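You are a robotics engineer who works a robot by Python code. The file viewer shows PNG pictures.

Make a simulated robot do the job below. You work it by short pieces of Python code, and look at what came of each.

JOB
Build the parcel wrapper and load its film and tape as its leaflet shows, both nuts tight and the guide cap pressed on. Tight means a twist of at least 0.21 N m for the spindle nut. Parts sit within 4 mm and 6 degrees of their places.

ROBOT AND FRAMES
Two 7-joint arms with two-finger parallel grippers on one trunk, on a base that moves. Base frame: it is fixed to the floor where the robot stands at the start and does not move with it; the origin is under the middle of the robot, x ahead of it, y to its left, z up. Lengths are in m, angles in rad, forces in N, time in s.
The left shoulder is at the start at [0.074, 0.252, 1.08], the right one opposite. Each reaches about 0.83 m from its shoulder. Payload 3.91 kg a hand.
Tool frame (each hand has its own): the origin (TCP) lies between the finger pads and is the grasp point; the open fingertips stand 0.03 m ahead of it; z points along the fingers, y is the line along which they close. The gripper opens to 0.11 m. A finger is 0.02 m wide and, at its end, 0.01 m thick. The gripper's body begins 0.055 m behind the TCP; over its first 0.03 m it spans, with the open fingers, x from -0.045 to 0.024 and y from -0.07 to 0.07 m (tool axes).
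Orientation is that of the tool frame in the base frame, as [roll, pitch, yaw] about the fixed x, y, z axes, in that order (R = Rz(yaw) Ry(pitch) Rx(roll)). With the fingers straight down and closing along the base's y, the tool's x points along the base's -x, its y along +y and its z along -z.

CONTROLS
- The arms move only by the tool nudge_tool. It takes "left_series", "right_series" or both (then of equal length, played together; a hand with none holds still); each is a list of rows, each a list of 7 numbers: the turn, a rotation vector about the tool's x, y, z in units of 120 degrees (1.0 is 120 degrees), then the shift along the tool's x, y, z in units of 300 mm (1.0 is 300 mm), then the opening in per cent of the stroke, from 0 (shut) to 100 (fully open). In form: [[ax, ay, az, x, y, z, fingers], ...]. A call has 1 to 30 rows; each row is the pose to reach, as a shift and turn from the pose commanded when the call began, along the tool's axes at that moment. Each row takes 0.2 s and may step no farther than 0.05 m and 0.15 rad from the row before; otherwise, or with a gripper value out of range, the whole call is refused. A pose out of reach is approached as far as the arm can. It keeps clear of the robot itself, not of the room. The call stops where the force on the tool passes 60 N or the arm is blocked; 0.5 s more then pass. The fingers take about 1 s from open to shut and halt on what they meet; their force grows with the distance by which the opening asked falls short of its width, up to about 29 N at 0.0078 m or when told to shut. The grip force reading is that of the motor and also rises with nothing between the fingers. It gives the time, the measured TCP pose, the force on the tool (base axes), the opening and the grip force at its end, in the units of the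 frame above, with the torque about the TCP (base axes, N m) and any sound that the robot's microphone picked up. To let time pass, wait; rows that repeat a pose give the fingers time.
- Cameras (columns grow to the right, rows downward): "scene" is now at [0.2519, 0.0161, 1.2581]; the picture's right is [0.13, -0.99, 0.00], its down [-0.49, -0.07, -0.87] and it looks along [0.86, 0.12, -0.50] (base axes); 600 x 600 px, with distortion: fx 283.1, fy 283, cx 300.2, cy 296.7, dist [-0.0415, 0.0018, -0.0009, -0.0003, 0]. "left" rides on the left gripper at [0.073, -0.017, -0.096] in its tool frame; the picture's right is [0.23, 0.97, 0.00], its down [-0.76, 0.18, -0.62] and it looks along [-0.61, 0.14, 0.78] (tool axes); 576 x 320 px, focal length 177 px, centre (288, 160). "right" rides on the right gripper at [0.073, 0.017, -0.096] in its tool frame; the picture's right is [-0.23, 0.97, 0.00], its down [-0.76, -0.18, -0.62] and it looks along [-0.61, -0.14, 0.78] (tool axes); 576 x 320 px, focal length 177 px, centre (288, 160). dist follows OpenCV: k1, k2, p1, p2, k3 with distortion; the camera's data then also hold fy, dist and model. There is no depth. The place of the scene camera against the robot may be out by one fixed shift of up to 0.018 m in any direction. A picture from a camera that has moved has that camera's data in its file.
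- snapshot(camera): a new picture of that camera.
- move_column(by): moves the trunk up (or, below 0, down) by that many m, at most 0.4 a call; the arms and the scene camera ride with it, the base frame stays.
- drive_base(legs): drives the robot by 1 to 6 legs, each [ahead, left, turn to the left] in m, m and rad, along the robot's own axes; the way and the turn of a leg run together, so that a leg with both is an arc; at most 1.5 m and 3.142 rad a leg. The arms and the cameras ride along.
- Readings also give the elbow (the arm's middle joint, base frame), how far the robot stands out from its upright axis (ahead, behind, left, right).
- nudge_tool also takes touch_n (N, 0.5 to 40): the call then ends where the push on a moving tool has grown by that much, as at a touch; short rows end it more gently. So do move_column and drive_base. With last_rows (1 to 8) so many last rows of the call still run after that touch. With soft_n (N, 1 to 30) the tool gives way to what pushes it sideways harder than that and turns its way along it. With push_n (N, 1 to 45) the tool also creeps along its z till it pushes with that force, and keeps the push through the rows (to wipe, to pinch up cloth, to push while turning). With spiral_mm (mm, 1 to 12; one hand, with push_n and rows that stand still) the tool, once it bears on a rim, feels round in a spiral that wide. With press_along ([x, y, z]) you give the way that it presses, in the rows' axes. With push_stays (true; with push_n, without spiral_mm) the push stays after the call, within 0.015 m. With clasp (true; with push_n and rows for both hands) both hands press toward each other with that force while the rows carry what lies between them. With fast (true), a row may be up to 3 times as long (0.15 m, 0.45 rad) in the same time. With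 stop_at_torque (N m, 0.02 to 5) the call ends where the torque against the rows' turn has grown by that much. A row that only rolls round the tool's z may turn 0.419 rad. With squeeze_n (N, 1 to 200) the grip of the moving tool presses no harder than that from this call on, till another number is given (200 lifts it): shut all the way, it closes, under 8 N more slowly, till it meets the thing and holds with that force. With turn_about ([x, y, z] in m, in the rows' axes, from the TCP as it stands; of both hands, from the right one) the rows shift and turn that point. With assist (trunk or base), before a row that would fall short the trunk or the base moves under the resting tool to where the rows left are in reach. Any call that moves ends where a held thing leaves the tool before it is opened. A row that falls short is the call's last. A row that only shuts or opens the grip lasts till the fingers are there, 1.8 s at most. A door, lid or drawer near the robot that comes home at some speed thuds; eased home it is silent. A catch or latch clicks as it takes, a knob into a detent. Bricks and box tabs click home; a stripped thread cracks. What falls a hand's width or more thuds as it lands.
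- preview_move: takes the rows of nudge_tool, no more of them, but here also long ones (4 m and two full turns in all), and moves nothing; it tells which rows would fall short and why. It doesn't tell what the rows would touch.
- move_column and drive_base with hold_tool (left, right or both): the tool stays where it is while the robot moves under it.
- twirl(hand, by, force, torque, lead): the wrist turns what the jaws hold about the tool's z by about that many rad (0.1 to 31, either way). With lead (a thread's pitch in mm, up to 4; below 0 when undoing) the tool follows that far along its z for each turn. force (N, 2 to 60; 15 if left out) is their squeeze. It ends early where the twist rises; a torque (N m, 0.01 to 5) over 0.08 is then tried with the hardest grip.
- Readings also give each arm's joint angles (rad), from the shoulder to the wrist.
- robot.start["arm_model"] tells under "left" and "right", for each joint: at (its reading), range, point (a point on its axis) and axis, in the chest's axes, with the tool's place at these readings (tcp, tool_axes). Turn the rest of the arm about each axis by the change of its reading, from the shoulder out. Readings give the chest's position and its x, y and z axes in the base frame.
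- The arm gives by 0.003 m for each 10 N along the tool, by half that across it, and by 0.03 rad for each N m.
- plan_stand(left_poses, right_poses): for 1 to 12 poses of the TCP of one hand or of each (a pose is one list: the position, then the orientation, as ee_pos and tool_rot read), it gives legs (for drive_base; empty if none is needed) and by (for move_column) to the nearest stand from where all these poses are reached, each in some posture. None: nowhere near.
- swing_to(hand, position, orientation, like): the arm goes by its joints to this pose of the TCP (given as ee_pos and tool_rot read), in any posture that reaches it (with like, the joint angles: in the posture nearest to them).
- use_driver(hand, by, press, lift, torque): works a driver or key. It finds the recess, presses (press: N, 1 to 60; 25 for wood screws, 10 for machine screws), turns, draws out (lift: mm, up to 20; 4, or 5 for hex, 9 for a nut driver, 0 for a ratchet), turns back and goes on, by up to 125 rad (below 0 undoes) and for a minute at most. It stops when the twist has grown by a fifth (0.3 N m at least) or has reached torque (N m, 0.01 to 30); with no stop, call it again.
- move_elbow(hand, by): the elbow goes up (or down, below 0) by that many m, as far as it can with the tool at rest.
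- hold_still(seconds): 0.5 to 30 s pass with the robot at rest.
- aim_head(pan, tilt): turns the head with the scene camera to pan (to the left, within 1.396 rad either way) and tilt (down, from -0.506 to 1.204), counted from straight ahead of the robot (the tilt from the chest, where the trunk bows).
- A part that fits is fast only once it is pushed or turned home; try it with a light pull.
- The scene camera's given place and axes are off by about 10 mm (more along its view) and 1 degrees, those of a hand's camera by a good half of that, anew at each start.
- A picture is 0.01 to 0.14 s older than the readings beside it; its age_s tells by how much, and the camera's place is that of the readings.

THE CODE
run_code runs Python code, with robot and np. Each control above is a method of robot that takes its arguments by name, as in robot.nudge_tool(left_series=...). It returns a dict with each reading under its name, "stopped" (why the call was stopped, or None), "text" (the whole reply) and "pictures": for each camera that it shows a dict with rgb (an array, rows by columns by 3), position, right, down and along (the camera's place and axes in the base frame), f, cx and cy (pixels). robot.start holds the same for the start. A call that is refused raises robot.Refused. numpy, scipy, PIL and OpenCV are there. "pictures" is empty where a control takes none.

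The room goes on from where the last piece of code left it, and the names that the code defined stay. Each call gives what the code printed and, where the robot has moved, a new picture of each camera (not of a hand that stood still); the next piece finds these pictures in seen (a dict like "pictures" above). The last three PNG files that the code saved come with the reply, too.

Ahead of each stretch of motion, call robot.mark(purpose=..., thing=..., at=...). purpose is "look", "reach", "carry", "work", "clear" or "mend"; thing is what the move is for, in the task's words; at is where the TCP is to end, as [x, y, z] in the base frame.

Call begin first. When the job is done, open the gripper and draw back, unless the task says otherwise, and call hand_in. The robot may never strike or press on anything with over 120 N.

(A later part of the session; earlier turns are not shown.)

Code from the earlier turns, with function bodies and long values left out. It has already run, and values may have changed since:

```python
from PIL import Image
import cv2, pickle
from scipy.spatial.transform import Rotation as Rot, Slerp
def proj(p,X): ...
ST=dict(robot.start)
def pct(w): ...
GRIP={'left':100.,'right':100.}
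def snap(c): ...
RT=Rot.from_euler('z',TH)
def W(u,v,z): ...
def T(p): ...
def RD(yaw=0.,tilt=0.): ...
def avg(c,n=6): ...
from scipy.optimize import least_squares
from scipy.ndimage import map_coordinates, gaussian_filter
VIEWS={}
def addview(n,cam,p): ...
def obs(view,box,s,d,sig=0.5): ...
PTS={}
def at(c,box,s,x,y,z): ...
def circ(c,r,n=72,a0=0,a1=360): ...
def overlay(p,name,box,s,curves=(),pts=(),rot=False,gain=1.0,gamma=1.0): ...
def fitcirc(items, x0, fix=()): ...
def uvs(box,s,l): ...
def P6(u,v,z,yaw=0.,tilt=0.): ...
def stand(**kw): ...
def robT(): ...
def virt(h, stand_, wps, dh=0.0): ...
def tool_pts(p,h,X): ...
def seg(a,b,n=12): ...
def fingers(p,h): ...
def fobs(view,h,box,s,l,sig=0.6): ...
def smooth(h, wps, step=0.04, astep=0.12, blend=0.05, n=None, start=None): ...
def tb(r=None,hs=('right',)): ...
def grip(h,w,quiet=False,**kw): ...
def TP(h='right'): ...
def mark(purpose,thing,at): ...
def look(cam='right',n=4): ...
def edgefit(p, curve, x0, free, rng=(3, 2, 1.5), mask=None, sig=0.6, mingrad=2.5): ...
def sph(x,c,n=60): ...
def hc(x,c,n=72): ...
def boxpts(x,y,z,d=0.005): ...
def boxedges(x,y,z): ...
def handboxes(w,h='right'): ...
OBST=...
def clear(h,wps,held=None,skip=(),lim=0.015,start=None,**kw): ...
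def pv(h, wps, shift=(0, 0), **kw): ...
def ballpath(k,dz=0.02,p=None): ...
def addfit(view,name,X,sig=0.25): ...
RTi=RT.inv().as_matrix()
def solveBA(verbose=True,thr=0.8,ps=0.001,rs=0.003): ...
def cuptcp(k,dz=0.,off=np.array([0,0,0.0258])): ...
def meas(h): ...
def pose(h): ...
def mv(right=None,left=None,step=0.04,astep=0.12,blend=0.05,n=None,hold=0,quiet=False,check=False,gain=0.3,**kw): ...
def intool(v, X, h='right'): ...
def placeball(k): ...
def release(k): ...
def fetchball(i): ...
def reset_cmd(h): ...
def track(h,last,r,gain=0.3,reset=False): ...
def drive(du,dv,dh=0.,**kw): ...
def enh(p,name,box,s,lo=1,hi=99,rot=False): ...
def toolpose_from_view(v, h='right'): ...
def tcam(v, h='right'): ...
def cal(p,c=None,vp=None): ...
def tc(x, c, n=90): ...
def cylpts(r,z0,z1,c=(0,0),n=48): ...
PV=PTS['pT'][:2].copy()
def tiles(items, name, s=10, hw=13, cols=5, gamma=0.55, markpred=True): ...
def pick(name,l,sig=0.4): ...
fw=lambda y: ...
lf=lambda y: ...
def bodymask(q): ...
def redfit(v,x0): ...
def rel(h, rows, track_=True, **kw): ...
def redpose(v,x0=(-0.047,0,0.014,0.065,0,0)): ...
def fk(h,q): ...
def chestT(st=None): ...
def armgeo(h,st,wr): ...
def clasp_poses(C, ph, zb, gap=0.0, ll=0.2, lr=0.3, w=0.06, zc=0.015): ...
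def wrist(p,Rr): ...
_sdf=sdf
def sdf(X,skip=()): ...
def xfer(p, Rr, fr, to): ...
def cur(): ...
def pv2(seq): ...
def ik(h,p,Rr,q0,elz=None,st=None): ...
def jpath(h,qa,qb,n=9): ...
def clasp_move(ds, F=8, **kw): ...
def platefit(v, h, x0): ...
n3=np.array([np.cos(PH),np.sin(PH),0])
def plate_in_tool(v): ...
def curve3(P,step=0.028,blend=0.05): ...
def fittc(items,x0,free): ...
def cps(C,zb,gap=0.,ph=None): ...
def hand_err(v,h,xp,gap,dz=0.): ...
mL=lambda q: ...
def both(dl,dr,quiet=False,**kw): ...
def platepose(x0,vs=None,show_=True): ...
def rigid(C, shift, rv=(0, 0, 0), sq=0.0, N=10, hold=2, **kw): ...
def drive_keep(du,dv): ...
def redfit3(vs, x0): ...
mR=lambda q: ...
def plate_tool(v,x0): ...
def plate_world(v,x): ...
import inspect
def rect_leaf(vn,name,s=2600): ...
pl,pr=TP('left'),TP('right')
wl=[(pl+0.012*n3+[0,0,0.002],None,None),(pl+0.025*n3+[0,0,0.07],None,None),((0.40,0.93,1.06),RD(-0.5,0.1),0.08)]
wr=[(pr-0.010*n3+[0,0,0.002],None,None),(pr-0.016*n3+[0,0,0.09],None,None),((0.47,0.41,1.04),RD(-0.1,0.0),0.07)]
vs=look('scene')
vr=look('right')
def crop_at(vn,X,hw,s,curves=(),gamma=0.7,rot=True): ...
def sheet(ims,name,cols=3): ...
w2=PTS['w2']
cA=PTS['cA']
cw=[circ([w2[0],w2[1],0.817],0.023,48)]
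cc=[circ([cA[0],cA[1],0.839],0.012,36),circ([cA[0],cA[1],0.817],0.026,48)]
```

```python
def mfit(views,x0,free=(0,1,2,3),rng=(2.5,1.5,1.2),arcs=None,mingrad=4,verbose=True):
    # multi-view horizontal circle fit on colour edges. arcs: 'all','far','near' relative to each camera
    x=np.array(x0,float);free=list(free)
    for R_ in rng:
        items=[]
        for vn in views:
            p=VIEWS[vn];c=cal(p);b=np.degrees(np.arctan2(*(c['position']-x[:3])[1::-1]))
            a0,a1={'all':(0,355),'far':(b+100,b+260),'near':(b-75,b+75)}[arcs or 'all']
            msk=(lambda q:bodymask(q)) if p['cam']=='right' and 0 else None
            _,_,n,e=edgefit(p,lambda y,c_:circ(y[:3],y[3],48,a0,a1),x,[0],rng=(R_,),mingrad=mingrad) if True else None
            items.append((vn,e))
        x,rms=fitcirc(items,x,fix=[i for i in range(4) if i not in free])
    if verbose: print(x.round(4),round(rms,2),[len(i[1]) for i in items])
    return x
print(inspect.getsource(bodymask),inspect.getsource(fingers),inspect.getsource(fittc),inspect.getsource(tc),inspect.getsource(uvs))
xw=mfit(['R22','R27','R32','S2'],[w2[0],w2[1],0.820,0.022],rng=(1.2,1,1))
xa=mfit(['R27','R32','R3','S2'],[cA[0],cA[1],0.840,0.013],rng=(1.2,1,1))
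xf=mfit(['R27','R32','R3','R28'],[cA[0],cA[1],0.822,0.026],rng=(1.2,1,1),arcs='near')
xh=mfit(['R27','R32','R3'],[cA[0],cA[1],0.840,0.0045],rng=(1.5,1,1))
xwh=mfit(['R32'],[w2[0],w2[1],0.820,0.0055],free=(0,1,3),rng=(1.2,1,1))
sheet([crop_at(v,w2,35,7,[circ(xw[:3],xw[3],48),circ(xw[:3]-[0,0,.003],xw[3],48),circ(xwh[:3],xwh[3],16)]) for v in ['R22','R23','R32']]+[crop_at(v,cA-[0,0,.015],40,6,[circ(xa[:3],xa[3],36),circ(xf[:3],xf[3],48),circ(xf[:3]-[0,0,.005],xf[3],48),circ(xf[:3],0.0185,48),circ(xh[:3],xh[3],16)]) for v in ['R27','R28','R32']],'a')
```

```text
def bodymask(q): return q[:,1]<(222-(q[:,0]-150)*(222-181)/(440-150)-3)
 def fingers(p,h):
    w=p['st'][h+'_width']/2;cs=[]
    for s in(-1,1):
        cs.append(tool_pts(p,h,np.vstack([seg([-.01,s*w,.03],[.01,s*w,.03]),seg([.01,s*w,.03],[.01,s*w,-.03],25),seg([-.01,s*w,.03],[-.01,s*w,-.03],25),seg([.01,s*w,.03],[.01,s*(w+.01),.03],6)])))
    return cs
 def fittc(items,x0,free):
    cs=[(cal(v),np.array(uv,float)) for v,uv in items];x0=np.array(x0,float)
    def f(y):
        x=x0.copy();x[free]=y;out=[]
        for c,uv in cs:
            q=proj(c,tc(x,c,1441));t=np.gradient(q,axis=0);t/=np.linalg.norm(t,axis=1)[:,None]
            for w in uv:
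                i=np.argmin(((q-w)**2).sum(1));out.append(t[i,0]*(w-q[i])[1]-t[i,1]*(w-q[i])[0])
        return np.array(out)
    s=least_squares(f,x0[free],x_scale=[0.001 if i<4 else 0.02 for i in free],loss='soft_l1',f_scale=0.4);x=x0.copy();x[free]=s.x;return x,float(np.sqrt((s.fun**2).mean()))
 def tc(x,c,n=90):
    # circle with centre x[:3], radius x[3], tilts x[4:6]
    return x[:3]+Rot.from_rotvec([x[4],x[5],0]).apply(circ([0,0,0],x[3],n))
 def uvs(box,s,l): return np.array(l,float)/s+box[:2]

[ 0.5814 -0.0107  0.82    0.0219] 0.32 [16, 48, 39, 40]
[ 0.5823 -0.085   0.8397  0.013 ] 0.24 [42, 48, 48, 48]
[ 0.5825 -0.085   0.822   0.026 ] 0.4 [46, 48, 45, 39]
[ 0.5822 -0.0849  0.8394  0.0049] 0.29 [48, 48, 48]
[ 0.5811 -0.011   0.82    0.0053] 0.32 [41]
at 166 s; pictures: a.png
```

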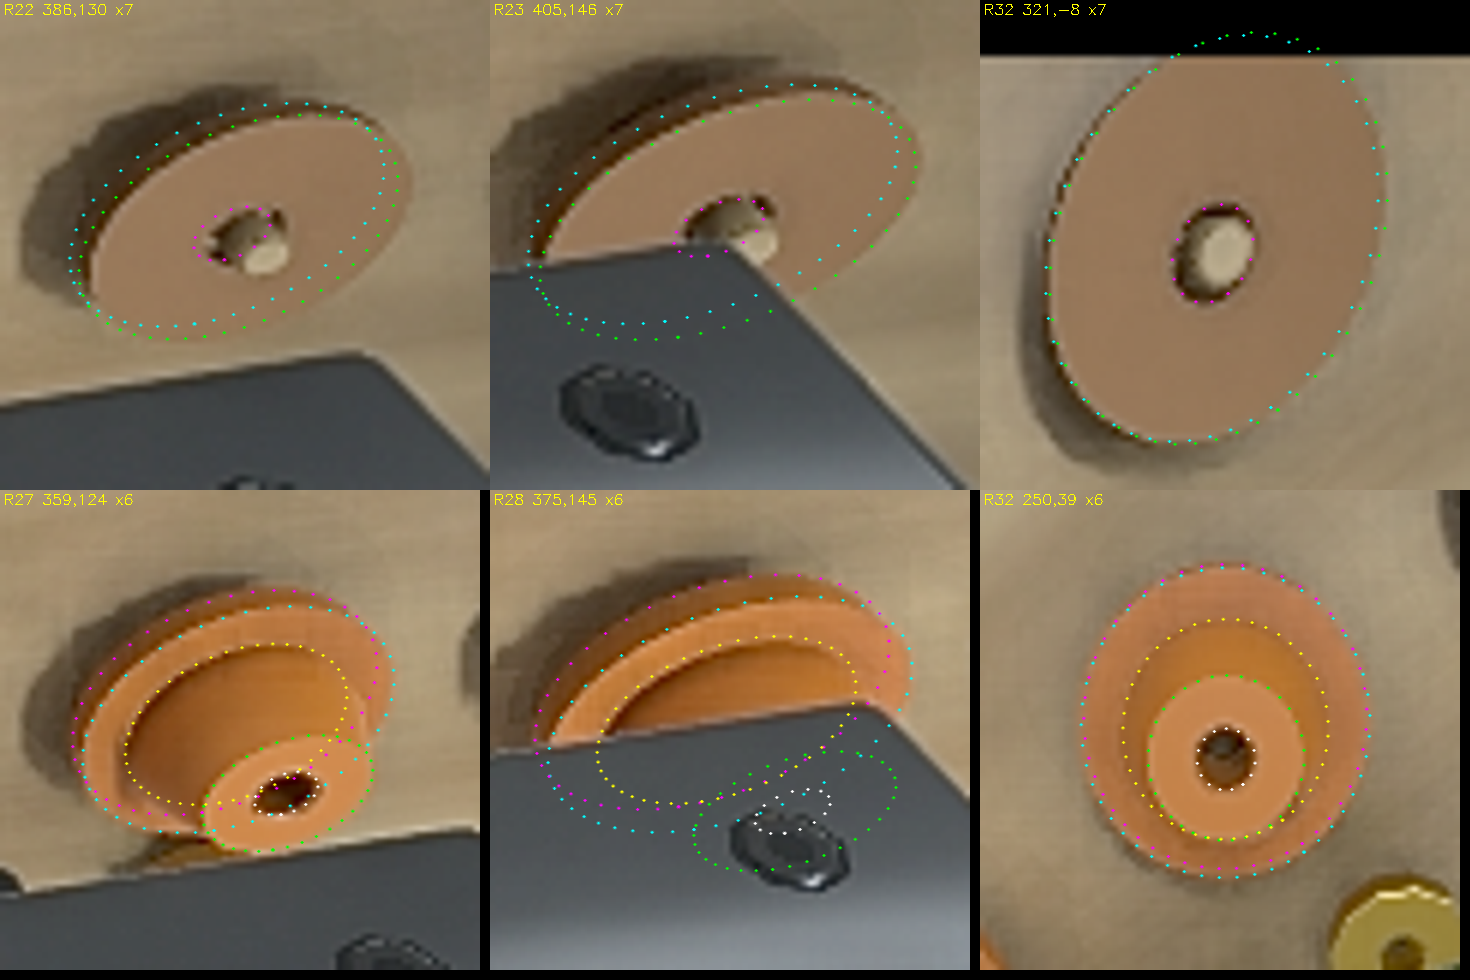

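```python
def boxedges(b,n=14):
    import itertools
    E=[]
    for ax in range(3):
        o=[i for i in range(3) if i!=ax]
        for a_,b_ in itertools.product(b[o[0]],b[o[1]]):
            P=np.zeros((n,3));P[:,ax]=np.linspace(*b[ax],n);P[:,o[0]]=a_;P[:,o[1]]=b_;E.append(P)
    return np.vstack(E)
def handcurves(v,h,keys=('body','cam','upper','tip1','tip-1')):
    B=handboxes(v['st'][h+'_width'],h);return [tool_pts(v,h,boxedges(B[k])) for k in keys]
overlay(vs,'a',(360,0,600,240),5,handcurves(vs,'right'),gamma=0.6)
overlay(VIEWS['S92'],'b',(190,90,430,330),5,handcurves(VIEWS['S92'],'left'),gamma=0.6)
overlay(VIEWS['L50'],'c',(0,0,576,320),2.5,handcurves(VIEWS['L50'],'right'),gamma=0.6)
```

```text
at 166 s; pictures: a.png, b.png, c.png
```

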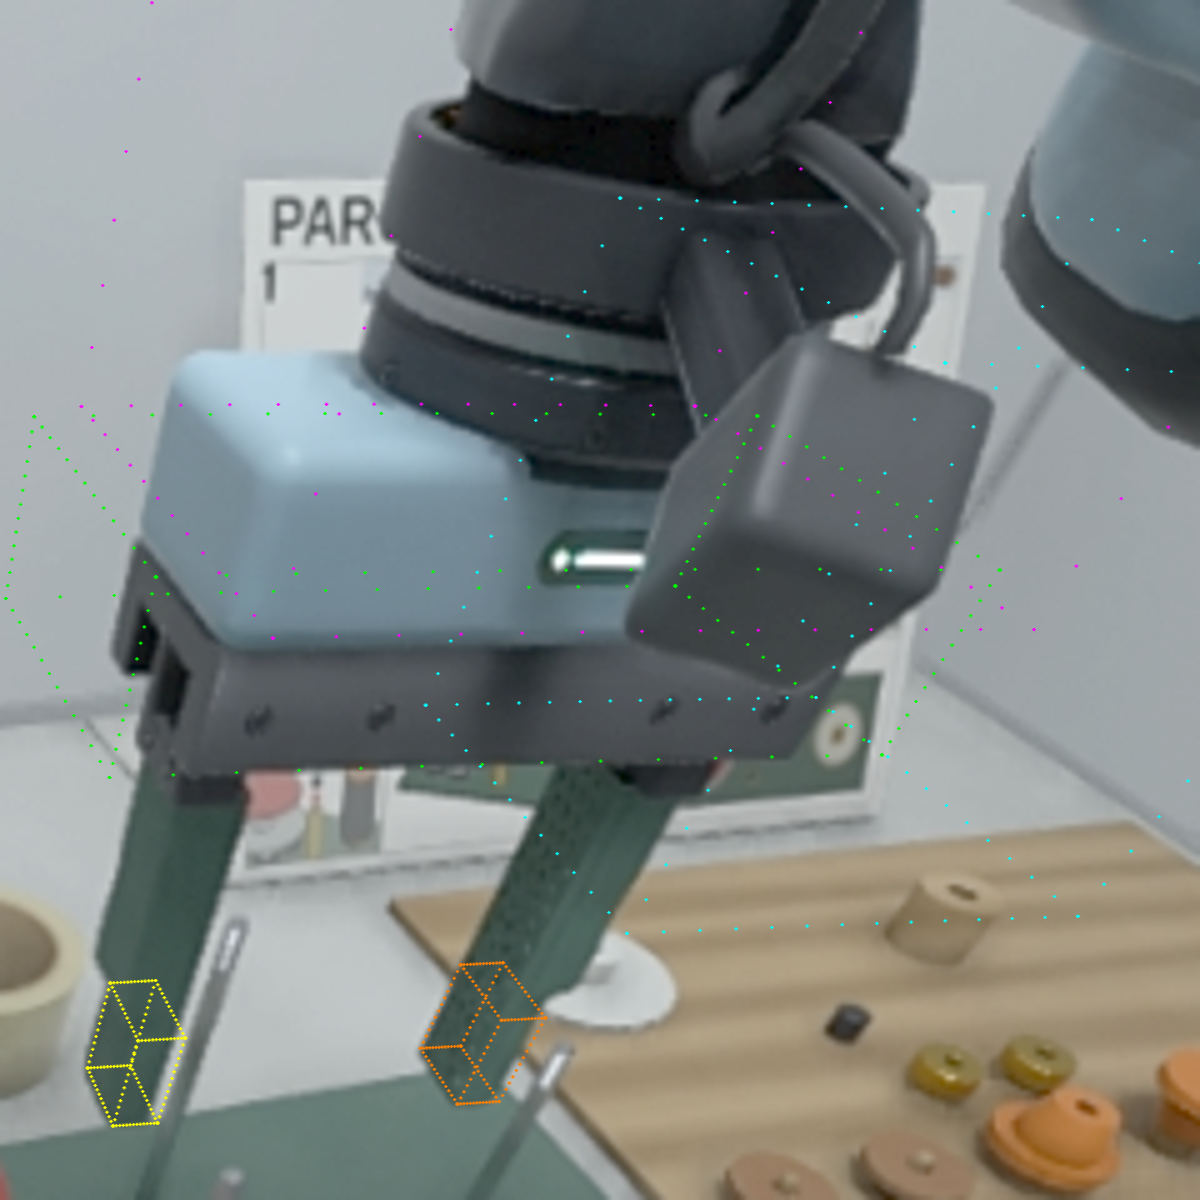

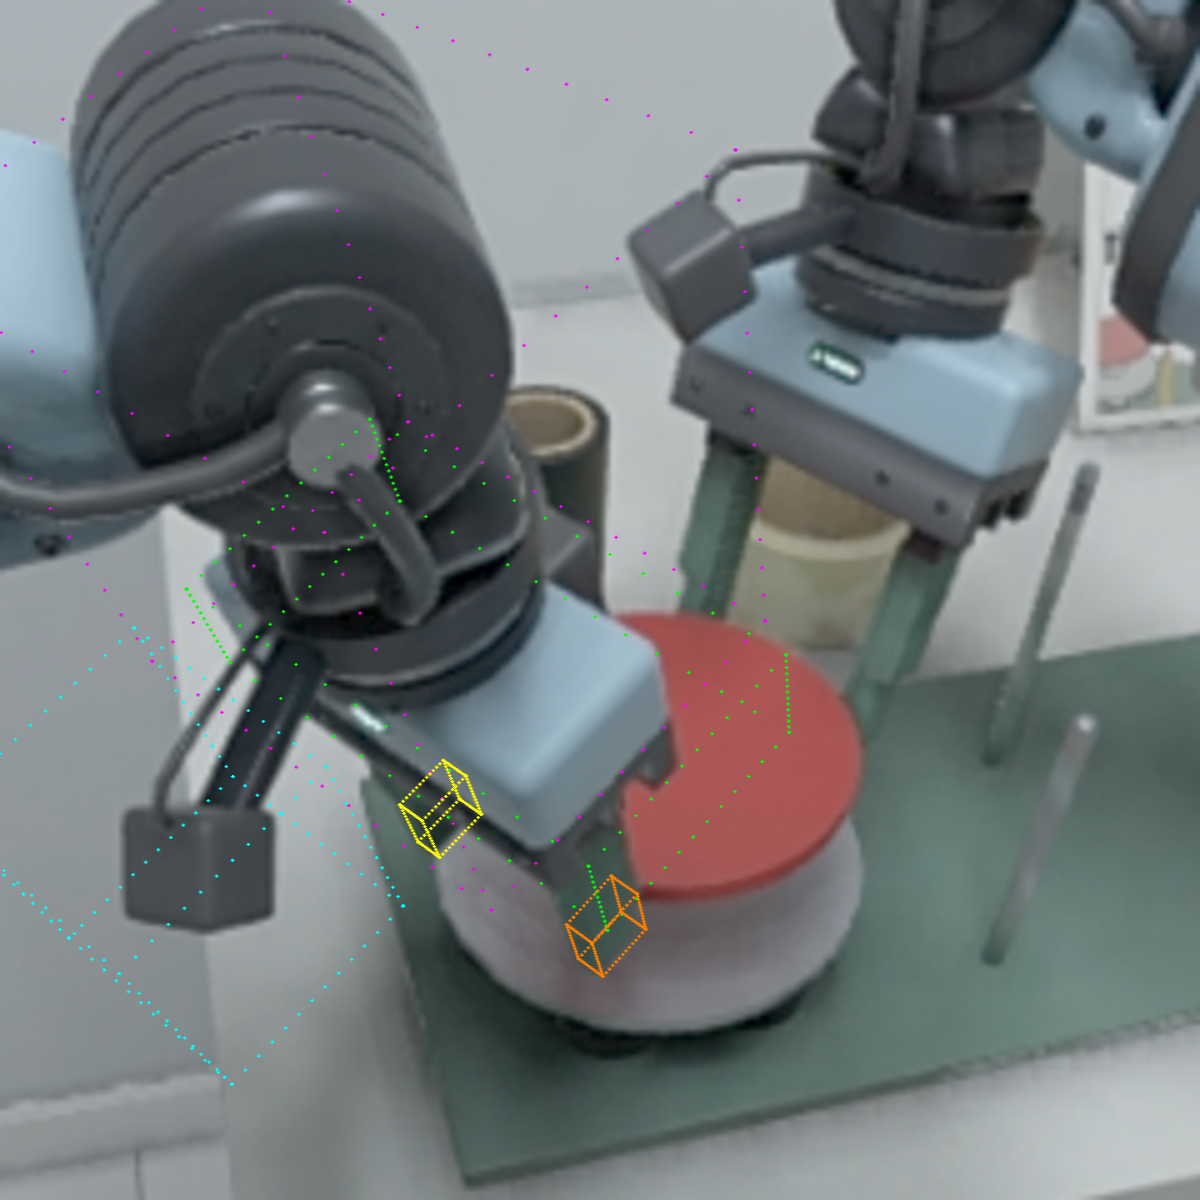

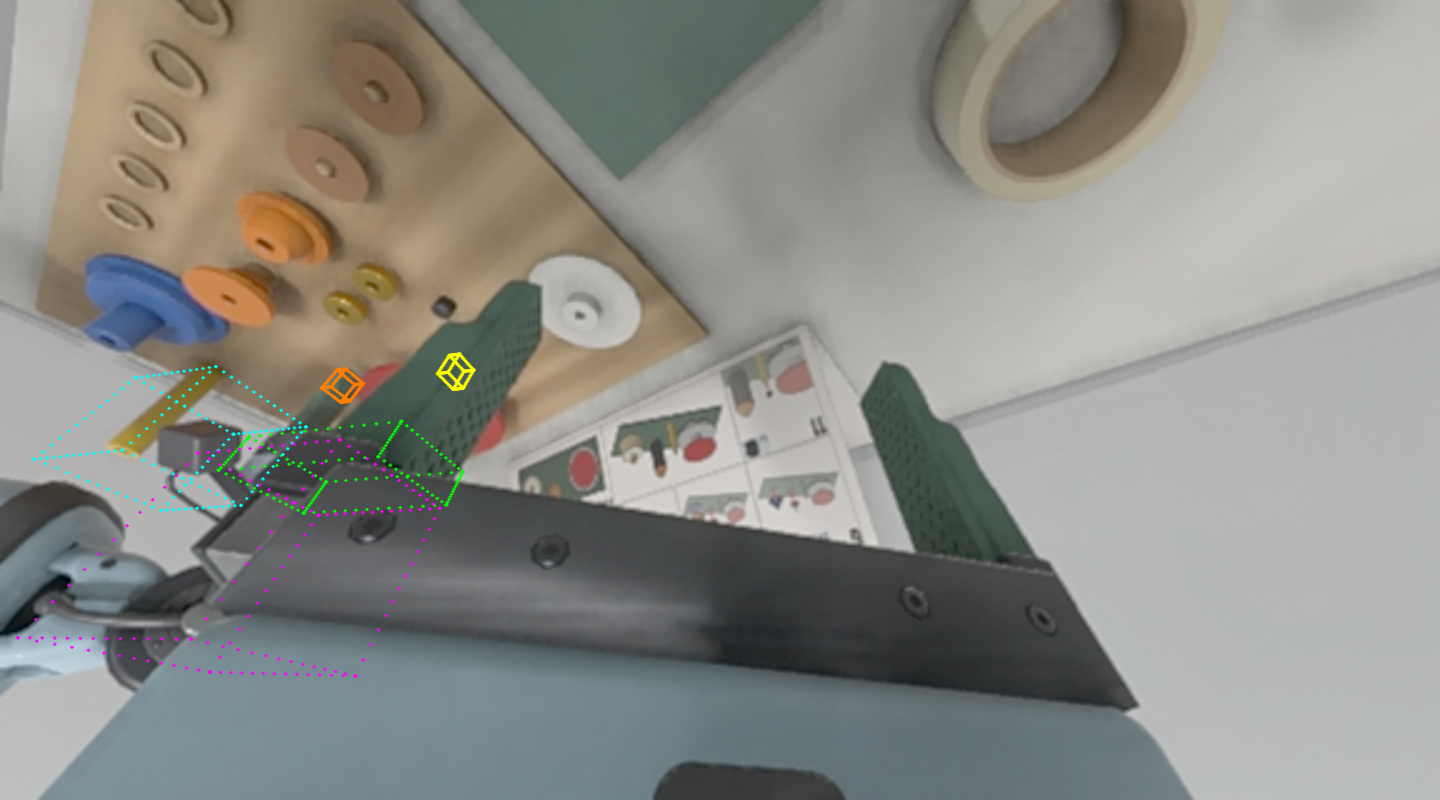

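```python
def handboxes(w,h='right'):
    B={}
    for s in(-1,1):
        B['tip%d'%s]=((-.01,.01),(s*w/2,s*(w/2+.01)),(.008,.03));B['fing%d'%s]=((-.011,.011),(s*w/2,s*(w/2+.02)),(-.055,.008))
    yb=max(0.06,w/2+0.018)
    B['body']=((-.045,.024),(-yb,yb),(-.085,-.055));B['upper']=((-.05,.035),(-.06,.06),(-.2,-.085))
    B['cam']=((.05,.103),(-.005,.04) if h=='right' else(-.04,.005),(-.128,-.082))
    return B
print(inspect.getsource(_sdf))
OBST['w1']=(0.5808,0.0595,0.022,0.8,0.821);OBST['w2']=(0.5814,-0.0107,0.022,0.8,0.821)
OBST['cA']=(0.5823,-0.085,0.026,0.8,0.822);OBST['cA2']=(0.5823,-0.085,0.018,0.8,0.84);OBST['cap']=(0.681,-0.062,0.008,0.8,0.82)
def RTab(Rr): return RT.inv()*Rr
def tcp_for(X,Rr,g): return np.array(X,float)-RTab(Rr).apply(np.array(g,float))
TILT=0.68;G0=np.array([0.002,0,0.024])
fT=np.array([0.6272,0.3301,0.943]);tT=np.array([0.5925,0.2034,0.9015]);gT=np.array([0.5302,0.3708,0.923])
def clr_at(h,X,Rr,g,w,skip=(),lim=0.03,dz=0.03):
    G=GRIP[h];GRIP[h]=pct(w);p=tcp_for(X,Rr,g)
    clear(h,[(p,Rr,w)],skip=skip,lim=lim,start=(W(*(p+[0,0,dz])),Rr));GRIP[h]=G
for yaw in(0.4,0.5,0.6):
    print('film',yaw);clr_at('right',[fT[0],fT[1],0.825],RD(yaw,TILT),G0,0.06,dz=0.13)
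for yaw in(0,0.2):
    print('w1',yaw);clr_at('right',[0.5808,0.0595,0.8185],RD(yaw,TILT),G0,0.056,skip=('w1',))
    print('w2',yaw);clr_at('right',[0.5814,-0.0107,0.8185],RD(yaw,TILT),G0,0.056,skip=('w1','w2'))
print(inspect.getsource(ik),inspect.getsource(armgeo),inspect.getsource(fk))
```

```text
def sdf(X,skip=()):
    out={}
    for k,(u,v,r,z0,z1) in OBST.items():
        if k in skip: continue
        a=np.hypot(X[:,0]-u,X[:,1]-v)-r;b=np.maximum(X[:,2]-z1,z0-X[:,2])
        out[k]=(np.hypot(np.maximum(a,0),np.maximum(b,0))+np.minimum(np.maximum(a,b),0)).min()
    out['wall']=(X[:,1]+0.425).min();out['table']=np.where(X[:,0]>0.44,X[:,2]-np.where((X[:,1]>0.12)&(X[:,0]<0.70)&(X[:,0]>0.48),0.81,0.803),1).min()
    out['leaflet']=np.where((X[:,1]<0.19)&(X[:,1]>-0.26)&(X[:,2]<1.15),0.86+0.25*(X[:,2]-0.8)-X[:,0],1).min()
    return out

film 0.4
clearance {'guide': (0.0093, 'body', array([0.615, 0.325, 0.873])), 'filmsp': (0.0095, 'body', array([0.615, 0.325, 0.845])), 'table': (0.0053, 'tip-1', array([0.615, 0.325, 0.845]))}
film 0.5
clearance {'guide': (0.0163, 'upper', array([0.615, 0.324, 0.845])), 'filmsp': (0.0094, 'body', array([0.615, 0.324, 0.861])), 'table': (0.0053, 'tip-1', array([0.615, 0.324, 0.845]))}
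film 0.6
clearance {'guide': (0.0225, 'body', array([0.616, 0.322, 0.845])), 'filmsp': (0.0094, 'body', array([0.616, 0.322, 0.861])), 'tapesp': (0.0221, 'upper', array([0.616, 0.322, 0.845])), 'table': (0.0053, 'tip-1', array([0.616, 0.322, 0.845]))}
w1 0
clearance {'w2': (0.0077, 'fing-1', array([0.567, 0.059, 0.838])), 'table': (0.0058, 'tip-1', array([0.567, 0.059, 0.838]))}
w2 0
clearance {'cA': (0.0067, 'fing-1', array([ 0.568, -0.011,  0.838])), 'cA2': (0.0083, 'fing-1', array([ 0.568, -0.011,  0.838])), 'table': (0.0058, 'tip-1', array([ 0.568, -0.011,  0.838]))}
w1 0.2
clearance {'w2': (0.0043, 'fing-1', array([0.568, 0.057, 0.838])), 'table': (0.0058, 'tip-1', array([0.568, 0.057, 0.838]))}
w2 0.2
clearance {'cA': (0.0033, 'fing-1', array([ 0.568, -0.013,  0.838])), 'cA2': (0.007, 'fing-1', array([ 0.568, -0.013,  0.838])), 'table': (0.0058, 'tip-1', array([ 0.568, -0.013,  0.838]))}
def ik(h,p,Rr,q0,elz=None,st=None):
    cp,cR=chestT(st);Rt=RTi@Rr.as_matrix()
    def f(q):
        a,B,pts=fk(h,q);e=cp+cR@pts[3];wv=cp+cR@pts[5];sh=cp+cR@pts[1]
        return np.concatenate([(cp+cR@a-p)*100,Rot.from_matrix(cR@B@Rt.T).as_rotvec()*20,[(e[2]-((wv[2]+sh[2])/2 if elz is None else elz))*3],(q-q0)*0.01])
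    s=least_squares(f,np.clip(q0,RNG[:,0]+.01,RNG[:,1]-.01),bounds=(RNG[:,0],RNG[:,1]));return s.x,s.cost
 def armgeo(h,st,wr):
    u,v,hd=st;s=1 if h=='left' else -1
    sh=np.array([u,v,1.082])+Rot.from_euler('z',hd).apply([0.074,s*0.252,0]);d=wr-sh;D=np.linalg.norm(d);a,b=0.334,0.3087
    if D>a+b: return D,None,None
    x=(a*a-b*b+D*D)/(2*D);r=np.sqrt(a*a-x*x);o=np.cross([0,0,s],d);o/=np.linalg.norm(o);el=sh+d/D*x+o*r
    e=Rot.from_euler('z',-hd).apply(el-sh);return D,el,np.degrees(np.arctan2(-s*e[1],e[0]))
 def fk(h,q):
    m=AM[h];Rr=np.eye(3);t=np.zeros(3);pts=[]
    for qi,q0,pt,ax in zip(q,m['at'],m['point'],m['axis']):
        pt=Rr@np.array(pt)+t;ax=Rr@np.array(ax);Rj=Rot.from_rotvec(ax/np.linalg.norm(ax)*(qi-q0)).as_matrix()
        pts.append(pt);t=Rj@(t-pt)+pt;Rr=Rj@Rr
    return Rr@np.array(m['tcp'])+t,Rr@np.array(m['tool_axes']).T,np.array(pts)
at 166 s; pictures: none, as the robot has not moved
```

```python
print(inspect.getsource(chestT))
stand=(0.17,0.33,0.0);q=np.array(ST['right_joint angles'])
for nm,X,Rr in [('w1',[0.5808,0.0595,0.8185],RD(0,TILT)),('film hi',[fT[0],fT[1],0.96],RD(0.55,TILT)),('film lo',[fT[0],fT[1],0.825],RD(0.55,TILT)),('w2',[0.5814,-0.0107,0.8185],RD(0,TILT)),('tape hi',[tT[0],tT[1],0.92],RD(0.1,TILT)),('tape lo',[tT[0],tT[1],0.825],RD(0.1,TILT)),('cA',[0.5823,-0.085,0.8195],RD(-0.1,TILT))]:
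    q_,c_=ik('right',tcp_for(X,Rr,G0),Rr,q,st=stand);cp,cR=chestT(stand);a,B,pts=fk('right',q_)
    print(nm,q_.round(2),round(c_,4),'elbow',(cp+cR@pts[3]).round(2),'wrist',(cp+cR@pts[5]).round(2))
```

```text
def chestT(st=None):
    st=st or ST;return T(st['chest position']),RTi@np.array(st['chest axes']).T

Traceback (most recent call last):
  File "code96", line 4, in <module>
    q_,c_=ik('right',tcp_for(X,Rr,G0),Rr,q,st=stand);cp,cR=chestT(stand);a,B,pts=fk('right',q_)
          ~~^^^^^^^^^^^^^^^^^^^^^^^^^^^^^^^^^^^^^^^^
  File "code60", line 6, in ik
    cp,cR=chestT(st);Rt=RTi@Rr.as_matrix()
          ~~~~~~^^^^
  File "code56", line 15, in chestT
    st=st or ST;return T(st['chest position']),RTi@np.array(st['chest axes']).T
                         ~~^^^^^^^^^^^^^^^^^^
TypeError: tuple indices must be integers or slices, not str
at 166 s; pictures: none, as the robot has not moved
```

```python
def st_at(stand):
    u,v,hd=cur();cp,cR=chestT();Rz=Rot.from_euler('z',stand[2]-hd).as_matrix()
    cp2=np.array([stand[0],stand[1],0])+Rz@(cp-[u,v,0]);return {'chest position':W(*cp2),'chest axes':(RTi.T@Rz@cR).T}
def jointcheck(h,items,st=None):
    q=np.array(ST[h+'_joint angles'])
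    for nm,p,Rr in items:
        q_,c_=ik(h,np.array(p),Rr,q,st=st);cp,cR=chestT(st);a,B,pts=fk(h,q_)
        print(nm,q_.round(2),round(c_,4),'elbow',(cp+cR@pts[3]).round(2),'wrist',(cp+cR@pts[5]).round(2))
its=[(nm,tcp_for(X,Rr,G0),Rr) for nm,X,Rr in [('w1',[0.5808,0.0595,0.8185],RD(0,TILT)),('film hi',[fT[0],fT[1],0.96],RD(0.55,TILT)),('film lo',[fT[0],fT[1],0.825],RD(0.55,TILT)),('w2',[0.5814,-0.0107,0.8185],RD(0,TILT)),('tape hi',[tT[0],tT[1],0.92],RD(0.1,TILT)),('tape lo',[tT[0],tT[1],0.825],RD(0.1,TILT)),('cA',[0.5823,-0.085,0.8195],RD(-0.1,TILT))]]
for stand in[(0.17,0.33,0.0),(0.12,0.30,0.0)]:
    print(stand);jointcheck('right',its,st_at(stand))
```

```text
(0.17, 0.33, 0.0)
w1 [ 1.74  1.26 -1.6   2.51 -2.57  1.28 -1.73] 3.2421 elbow [ 0.36 -0.23  1.03] wrist [0.48 0.06 0.98]
film hi [ 2.17  0.47 -1.48  2.26 -2.1   1.41 -1.87] 0.0001 elbow [ 0.55 -0.05  1.11] wrist [0.51 0.26 1.13]
film lo [ 1.98  0.46 -1.76  2.22 -2.49  1.26 -1.76] 0.0001 elbow [ 0.55 -0.04  1.04] wrist [0.51 0.26 0.99]
w2 [ 0.33  1.45 -0.17  2.51 -2.54  1.09 -2.  ] 0.4672 elbow [ 0.26 -0.25  1.03] wrist [ 0.46 -0.02  0.98]
tape hi [ 2.12  0.69 -1.55  2.51 -2.19  1.68 -1.45] 0.452 elbow [ 0.52 -0.11  1.09] wrist [0.47 0.2  1.09]
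tape lo [ 1.97  0.69 -1.83  2.5  -2.58  1.59 -1.37] 0.0001 elbow [ 0.51 -0.11  1.04] wrist [0.46 0.19 0.99]
cA [ 2.62  1.81 -2.41  2.45 -2.48  1.02 -2.13] 0.0002 elbow [ 0.2  -0.25  1.04] wrist [ 0.45 -0.07  0.99]
(0.12, 0.3, 0.0)
w1 [ 1.85  1.1  -1.69  2.45 -2.6   1.35 -1.64] 0.0001 elbow [ 0.36 -0.23  1.03] wrist [0.45 0.06 0.99]
film hi [ 2.17  0.38 -1.49  2.04 -2.09  1.34 -1.98] 0.0001 elbow [ 0.51 -0.05  1.11] wrist [0.51 0.26 1.13]
film lo [ 1.98  0.37 -1.72  2.01 -2.42  1.18 -1.86] 0.0001 elbow [ 0.51 -0.04  1.04] wrist [0.51 0.26 0.99]
w2 [ 1.57  1.34 -1.38  2.43 -2.56  1.18 -1.87] 0.0002 elbow [ 0.28 -0.27  1.03] wrist [ 0.45 -0.01  0.99]
tape hi [ 2.12  0.61 -1.56  2.35 -2.24  1.62 -1.52] 0.0001 elbow [ 0.48 -0.12  1.09] wrist [0.46 0.19 1.09]
tape lo [ 1.97  0.6  -1.76  2.31 -2.52  1.51 -1.45] 0.0001 elbow [ 0.48 -0.11  1.04] wrist [0.46 0.19 0.99]
cA [ 0.69  1.45 -0.46  2.36 -2.49  1.08 -2.01] 0.0003 elbow [ 0.23 -0.28  1.04] wrist [ 0.45 -0.07  0.99]
at 166 s; pictures: none, as the robot has not moved
```

```python
u,v,hd=cur()
mark('reach','washer',(0.56,0.14,1.04))
r=drive(0.10-u,0.32-v,-hd)
vs=look('scene');vr=look('right');vl=look('left')
overlay(vs,'a',(150,100,600,400),3,[circ([0.5808,0.0595,0.82],0.022,24),circ([0.5814,-0.0107,0.82],0.022,24)],pts=[fT,tT,gT],gamma=0.7)
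overlay(vl,'b',(0,0,576,320),2,[],pts=[fT,tT,gT],gamma=0.7)
```

```text
t=169.4 stop=None
 right T[0.5597 0.1366 1.0387] rv[ 0.001 -0.001 -0.004] F[-0.   1.  -0.8] M[-0.    0.02  0.  ] w 0.0696 ff 0.0 elbow[ 0.43 -0.13  1.15] q7 -1.922
 left T[0.4375 0.646  1.059 ] rv[-0.018 -0.1   -0.397] F[-0.2  0.6 -0.4] M[-0.03  0.02 -0.01] w 0.0801 ff 0.1 elbow[0.27 0.89 1.12] q7 -2.457
robot (array([0.0988, 0.3179]), -0.007699999999999985)
at 169 s; pictures: scene, right, left, a.png, b.png
```

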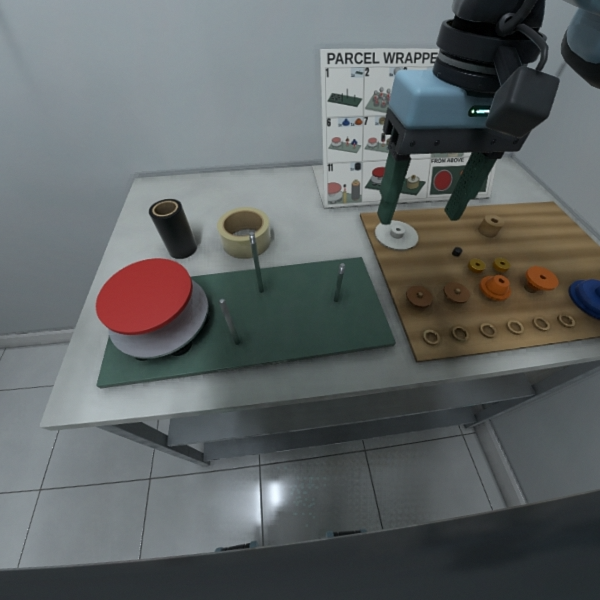

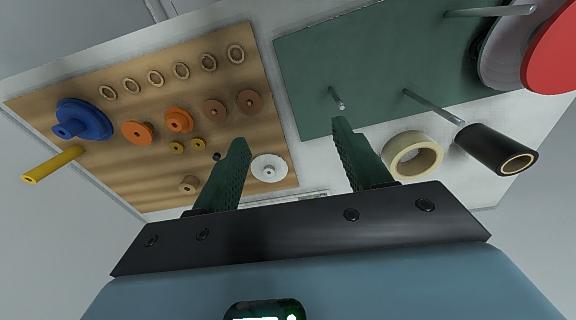

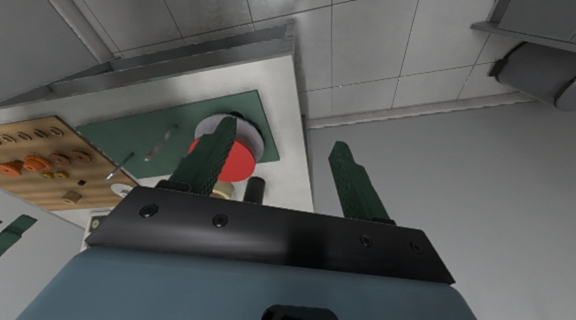

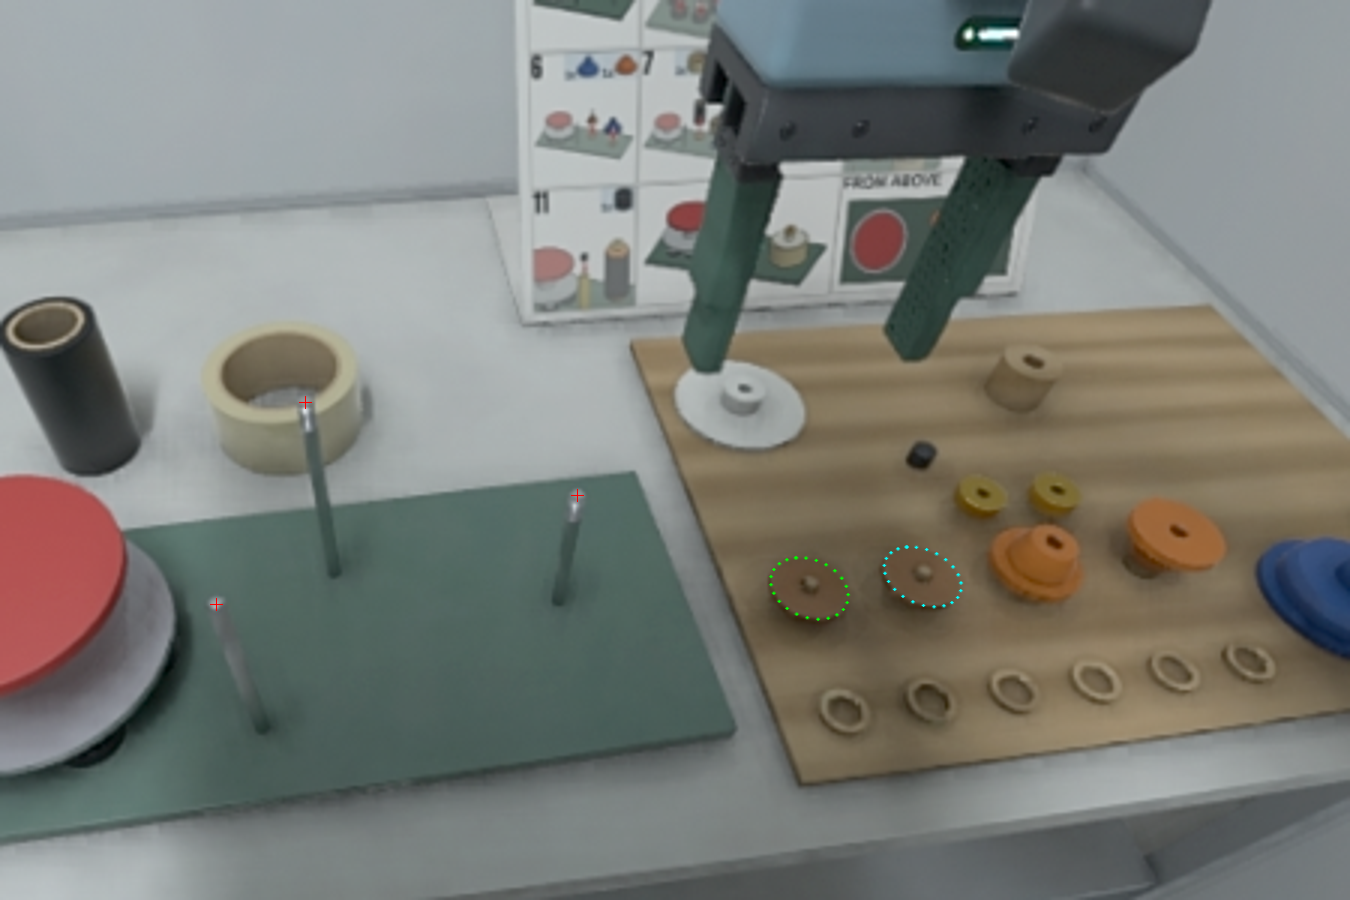

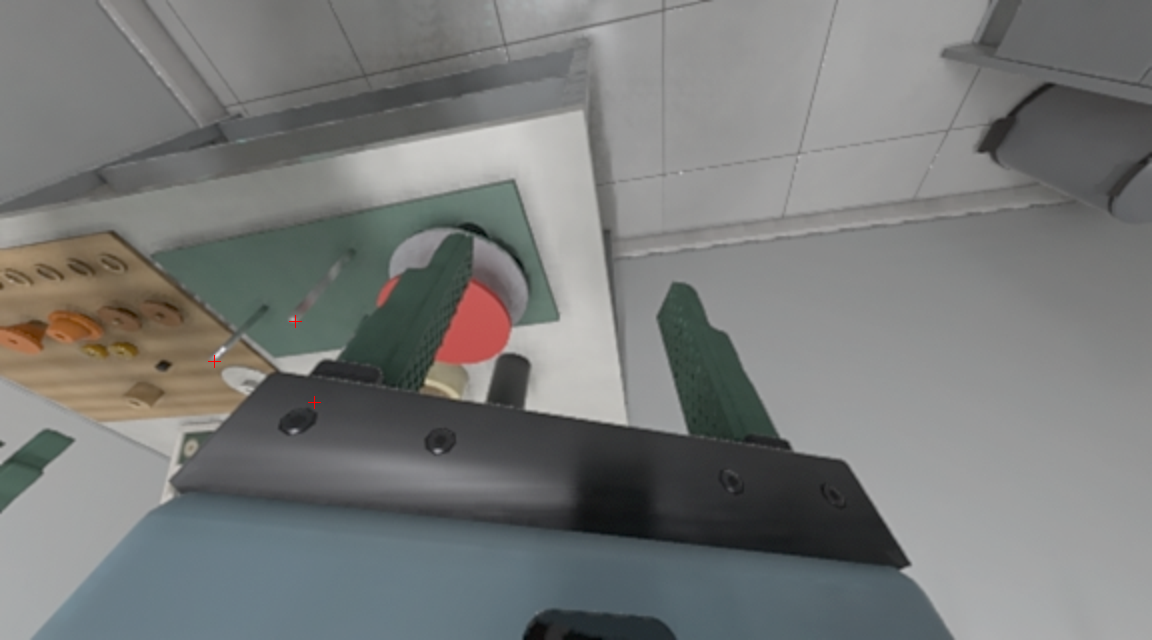

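```python
VS0,VR0=vs,vr
R1_=RD(0,TILT);Xw=np.array([0.5808,0.0595,0.8185])
ph=tcp_for(Xw+[0,0,0.028],R1_,G0)
wps=[(ph+[0,0.005,0.05],R1_,0.058),(ph,R1_,0.058)]
clear('right',wps,lim=0.025)
mark('reach','washer',tcp_for(Xw,R1_,G0))
r=mv(right=wps,check=True)
vr=look('right',6)
overlay(vr,'a',(130,20,470,230),4,[circ([0.5808,0.0595,0.82],0.022,48),circ([0.5814,-0.0107,0.82],0.022,48)],pts=[PTS['w1'],PTS['w2']],gamma=0.7)
```

```text
clearance {'w1': (0.0173, 'tip-1', array([0.567, 0.059, 0.866])), 'w2': (0.0184, 'tip-1', array([0.567, 0.059, 0.866]))}
t=171.4 stop=None
 right T[0.5676 0.0584 0.8663] rv[-0.002 -0.68   0.   ] F[-0.4 -0.4  0.5] M[ 0.04 -0.02 -0.01] w 0.0585 ff 0.2 elbow[ 0.33 -0.22  1.05] q7 -1.742
at 171 s; pictures: scene, right, a.png
```

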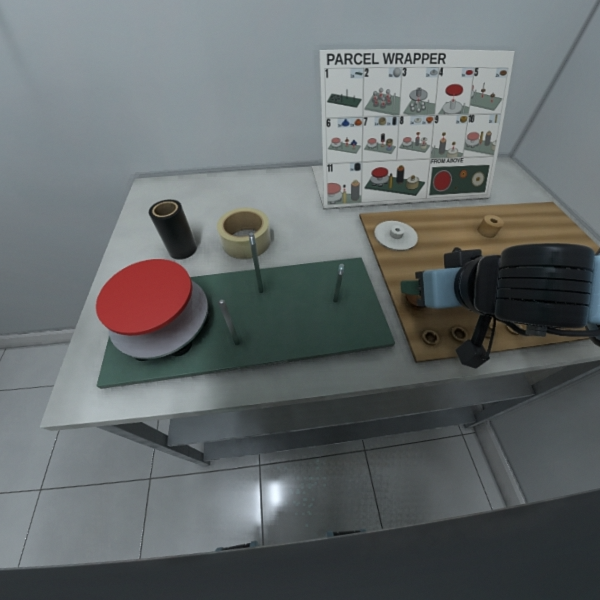

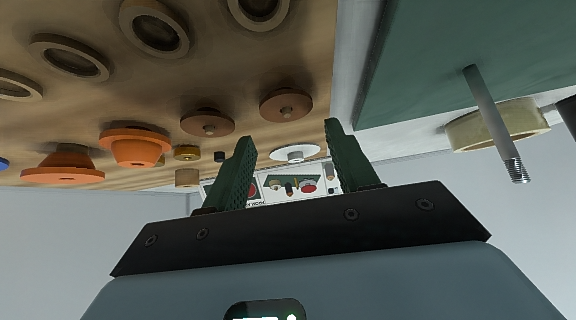

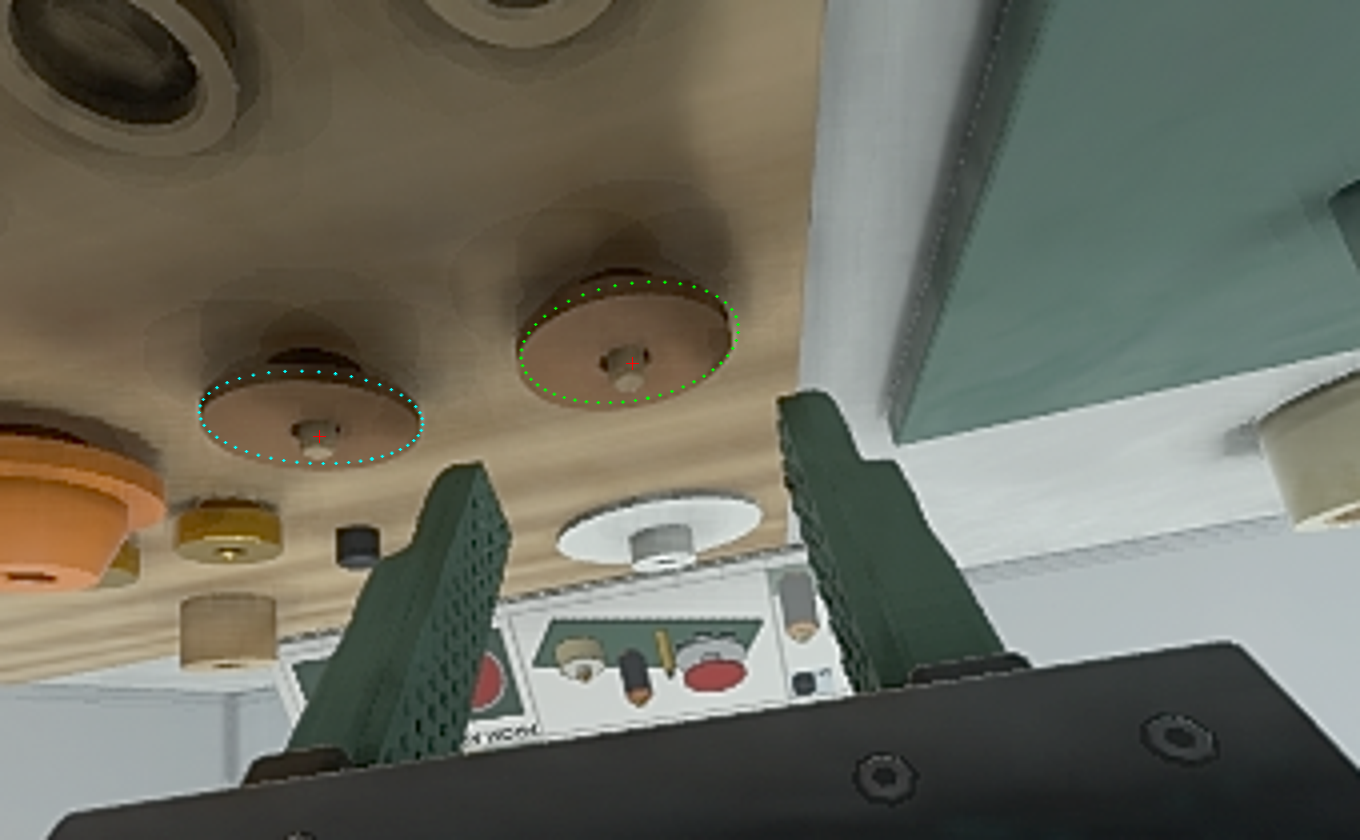

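```python
def totool(v,X,h='right'):
    p,Rt=toolpose_from_view(v,h);return Rt.inv().apply(np.array(X)-p)
def disc_fit(v,x0,th,free=(0,1,2),rng=(2.5,1.5,1.0),mask=None,near=True,far=True,both_near=False,mingrad=2.5):
    # top rim (far arc + near arc) and bottom rim (near arc) of a disc of thickness th
    c=cal(v);x=np.array(x0,float);b=np.degrees(np.arctan2(*(c['position']-x[:3])[1::-1]))
    cv_=[]
    if far: cv_.append(lambda y:circ(y[:3],y[3],48,b+90,b+270))
    if near: cv_.append(lambda y:circ(y[:3],y[3],36,b-80,b+80))
    if both_near: cv_.append(lambda y:circ(y[:3]-[0,0,th],y[3],36,b-80,b+80))
    return multifit(v,cv_,x,free,rng,mask,mingrad)
def multifit(v,cv_,x0,free,rng=(2.5,1.5,1.0),mask=None,mingrad=2.5,sig=0.6,prior=None):
    vs_=v if isinstance(v,list) else [v]*len(cv_)
    ims={id(p):gaussian_filter(p['rgb'].astype(float),(sig,sig,0)) for p in vs_};cs=[cal(p) for p in vs_];x=np.array(x0,float);free=list(free)
    for R_ in rng:
        E=[]
        for f_,p,c in zip(cv_,vs_,cs):
            im=ims[id(p)];q=proj(c,f_(x));t=np.gradient(q,axis=0);t/=np.linalg.norm(t,axis=1)[:,None]+1e-12;nrm=np.stack([-t[:,1],t[:,0]],1)
            d=np.arange(-R_-0.5,R_+0.51,0.1);S_=q[:,None,:]+d[None,:,None]*nrm[:,None,:]
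            val=np.stack([map_coordinates(im[...,k],[S_[...,1]-0.5,S_[...,0]-0.5],order=3,mode='nearest') for k in range(3)],-1)
            g=np.linalg.norm(val[:,10:]-val[:,:-10],axis=-1);dd=d[5:-5];j=g.argmax(1);gm=g.max(1)
            ok=(j>0)&(j<len(dd)-1)&(gm>mingrad)&(q[:,0]>1)&(q[:,0]<im.shape[1]-1)&(q[:,1]>1)&(q[:,1]<im.shape[0]-1)
            if mask is not None: ok&=mask(q)
            E.append((q+dd[j][:,None]*nrm,nrm,ok))
        def f(y):
            z=x.copy();z[free]=y
            out=[(((proj(c,f_(z))-e)*nrm).sum(1))[ok] for f_,c,(e,nrm,ok) in zip(cv_,cs,E)]
            if prior is not None: out.append(prior(z))
            return np.concatenate(out)
        s=least_squares(f,x[free],loss='cauchy',f_scale=0.3,x_scale=0.001,diff_step=None);x[free]=s.x
    multifit.E=[e[ok] for e,n_,ok in E]
    return x,round(float(np.median(np.abs(s.fun))),3),[int(ok.sum()) for e,n_,ok in E]
x1=disc_fit(vr,[0.5808,0.0587,0.8215,0.022],0.003,rng=(1.5,1.2,1));print(x1)
x1b=disc_fit(vr,x1[0],0.003,both_near=True,rng=(1,1));print(x1b)
x2=disc_fit(vr,[0.5814,-0.0112,0.821,0.022],0.003,rng=(1.5,1.2,1));print(x2)
print(totool(vr,x1[0][:3]),toolpose_from_view(vr)[0],TP())
sheet([crop_at(vr,x[0][:3],36,9,[circ(x[0][:3],x[0][3],48),circ(x[0][:3]-[0,0,.003],x[0][3],48),circ(x[0][:3],0.0052,16)]) for x in (x1,x2)],'a',2)
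```

```text
(array([0.5823, 0.0581, 0.8212, 0.022 ]), 0.1, [48, 35])
(array([0.582 , 0.0582, 0.8213, 0.022 ]), 0.122, [48, 35, 25])
(array([ 0.583 , -0.0119,  0.8211,  0.022 ]), 0.102, [48, 33])
[0.0169 0.0023 0.044 ] [0.5677 0.0559 0.866 ] [0.5676 0.0584 0.8663]
at 171 s; pictures: a.png
```

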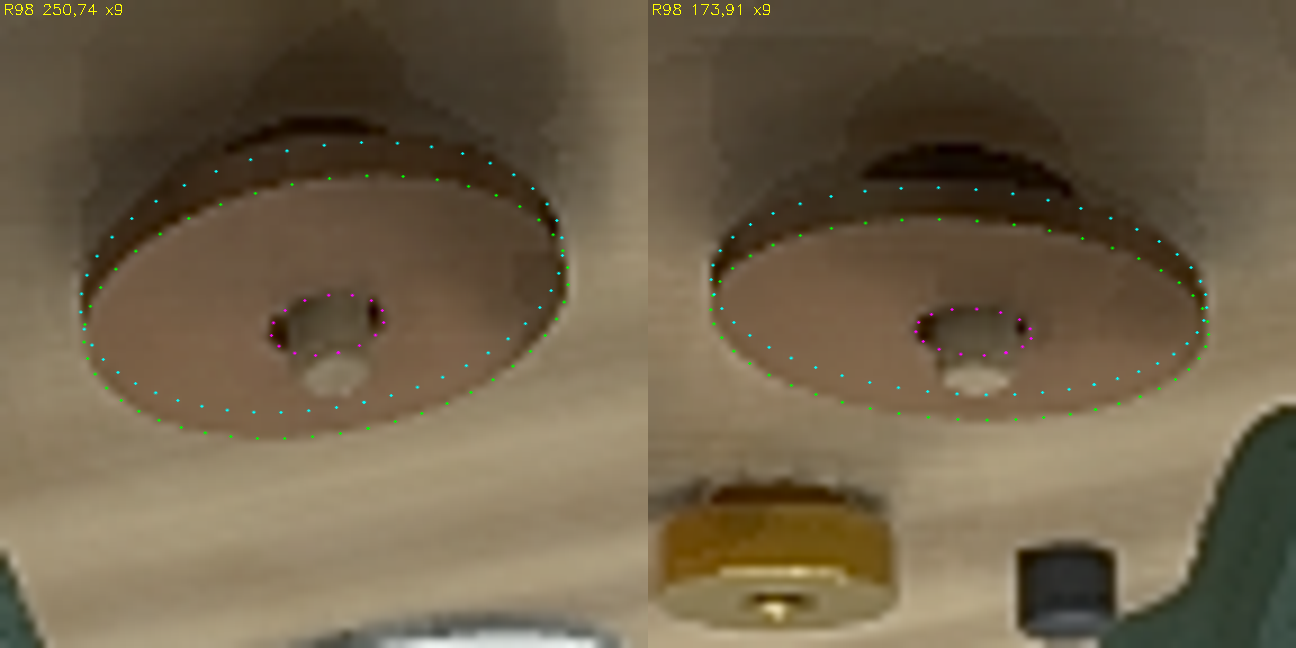

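```python
def downT(h='right'): return pose(h)[1].inv().apply([0,0,-1.])
def descend(h,d,w,steps=(0.35,0.7,0.92,1.0),lat=(0.8,1,1,1),**kw):
    # d: tool-frame shift; the sideways part is done first
    dn=downT(h);a=d@dn;l=d-a*dn
    return rel(h,[tuple(l*k+dn*a*s)+(w,) for s,k in zip(steps,lat)],**kw)
Xt=totool(vr,x1[0][:3]-[0,0,0.0015]);d=Xt-G0;print(d,T(pose('right')[1].apply(d)))
r=descend('right',d,0.058,touch_n=6)
if not r['stopped']:
    r=grip('right',0,squeeze_n=20)
    vr=look('right',6)
    xg=disc_fit(vr,list(x1[0]),0.003,rng=(2.5,1.5,1));print(xg,totool(vr,xg[0][:3]-[0,0,0.0015]))
    sheet([crop_at(vr,xg[0][:3],48,12,[circ(xg[0][:3],0.022,48),circ(xg[0][:3]-[0,0,.003],0.022,48),circ(xg[0][:3],0.0052,16)])],'a',1)
```

```text
[0.0158 0.0023 0.0212] [ 0.001   0.0023 -0.0264]
t=172.9 stop=None
 right T[0.5689 0.0604 0.8396] rv[-0.003 -0.68  -0.001] F[0.3 0.4 0.3] M[-0.02  0.03 -0.02] w 0.0585 ff 0.1 elbow[ 0.33 -0.22  1.04] q7 -1.71
t=173.7 stop=None
 right T[0.5689 0.0604 0.8396] rv[-0.003 -0.68  -0.001] F[-0.6 -0.3  0.6] M[-0.01  0.   -0.05] w 0.0431 ff 12.3 elbow[ 0.33 -0.22  1.04] q7 -1.712
 * left_mean force: [0.12, 0.06, -0.19]
 * right_mean force: [0.11, -0.2, 0.1]
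(array([0.5834, 0.0604, 0.822 , 0.022 ]), 0.215, [43, 36]) [ 0.0018 -0.0001  0.0236]
at 174 s; pictures: scene, right, a.png
```

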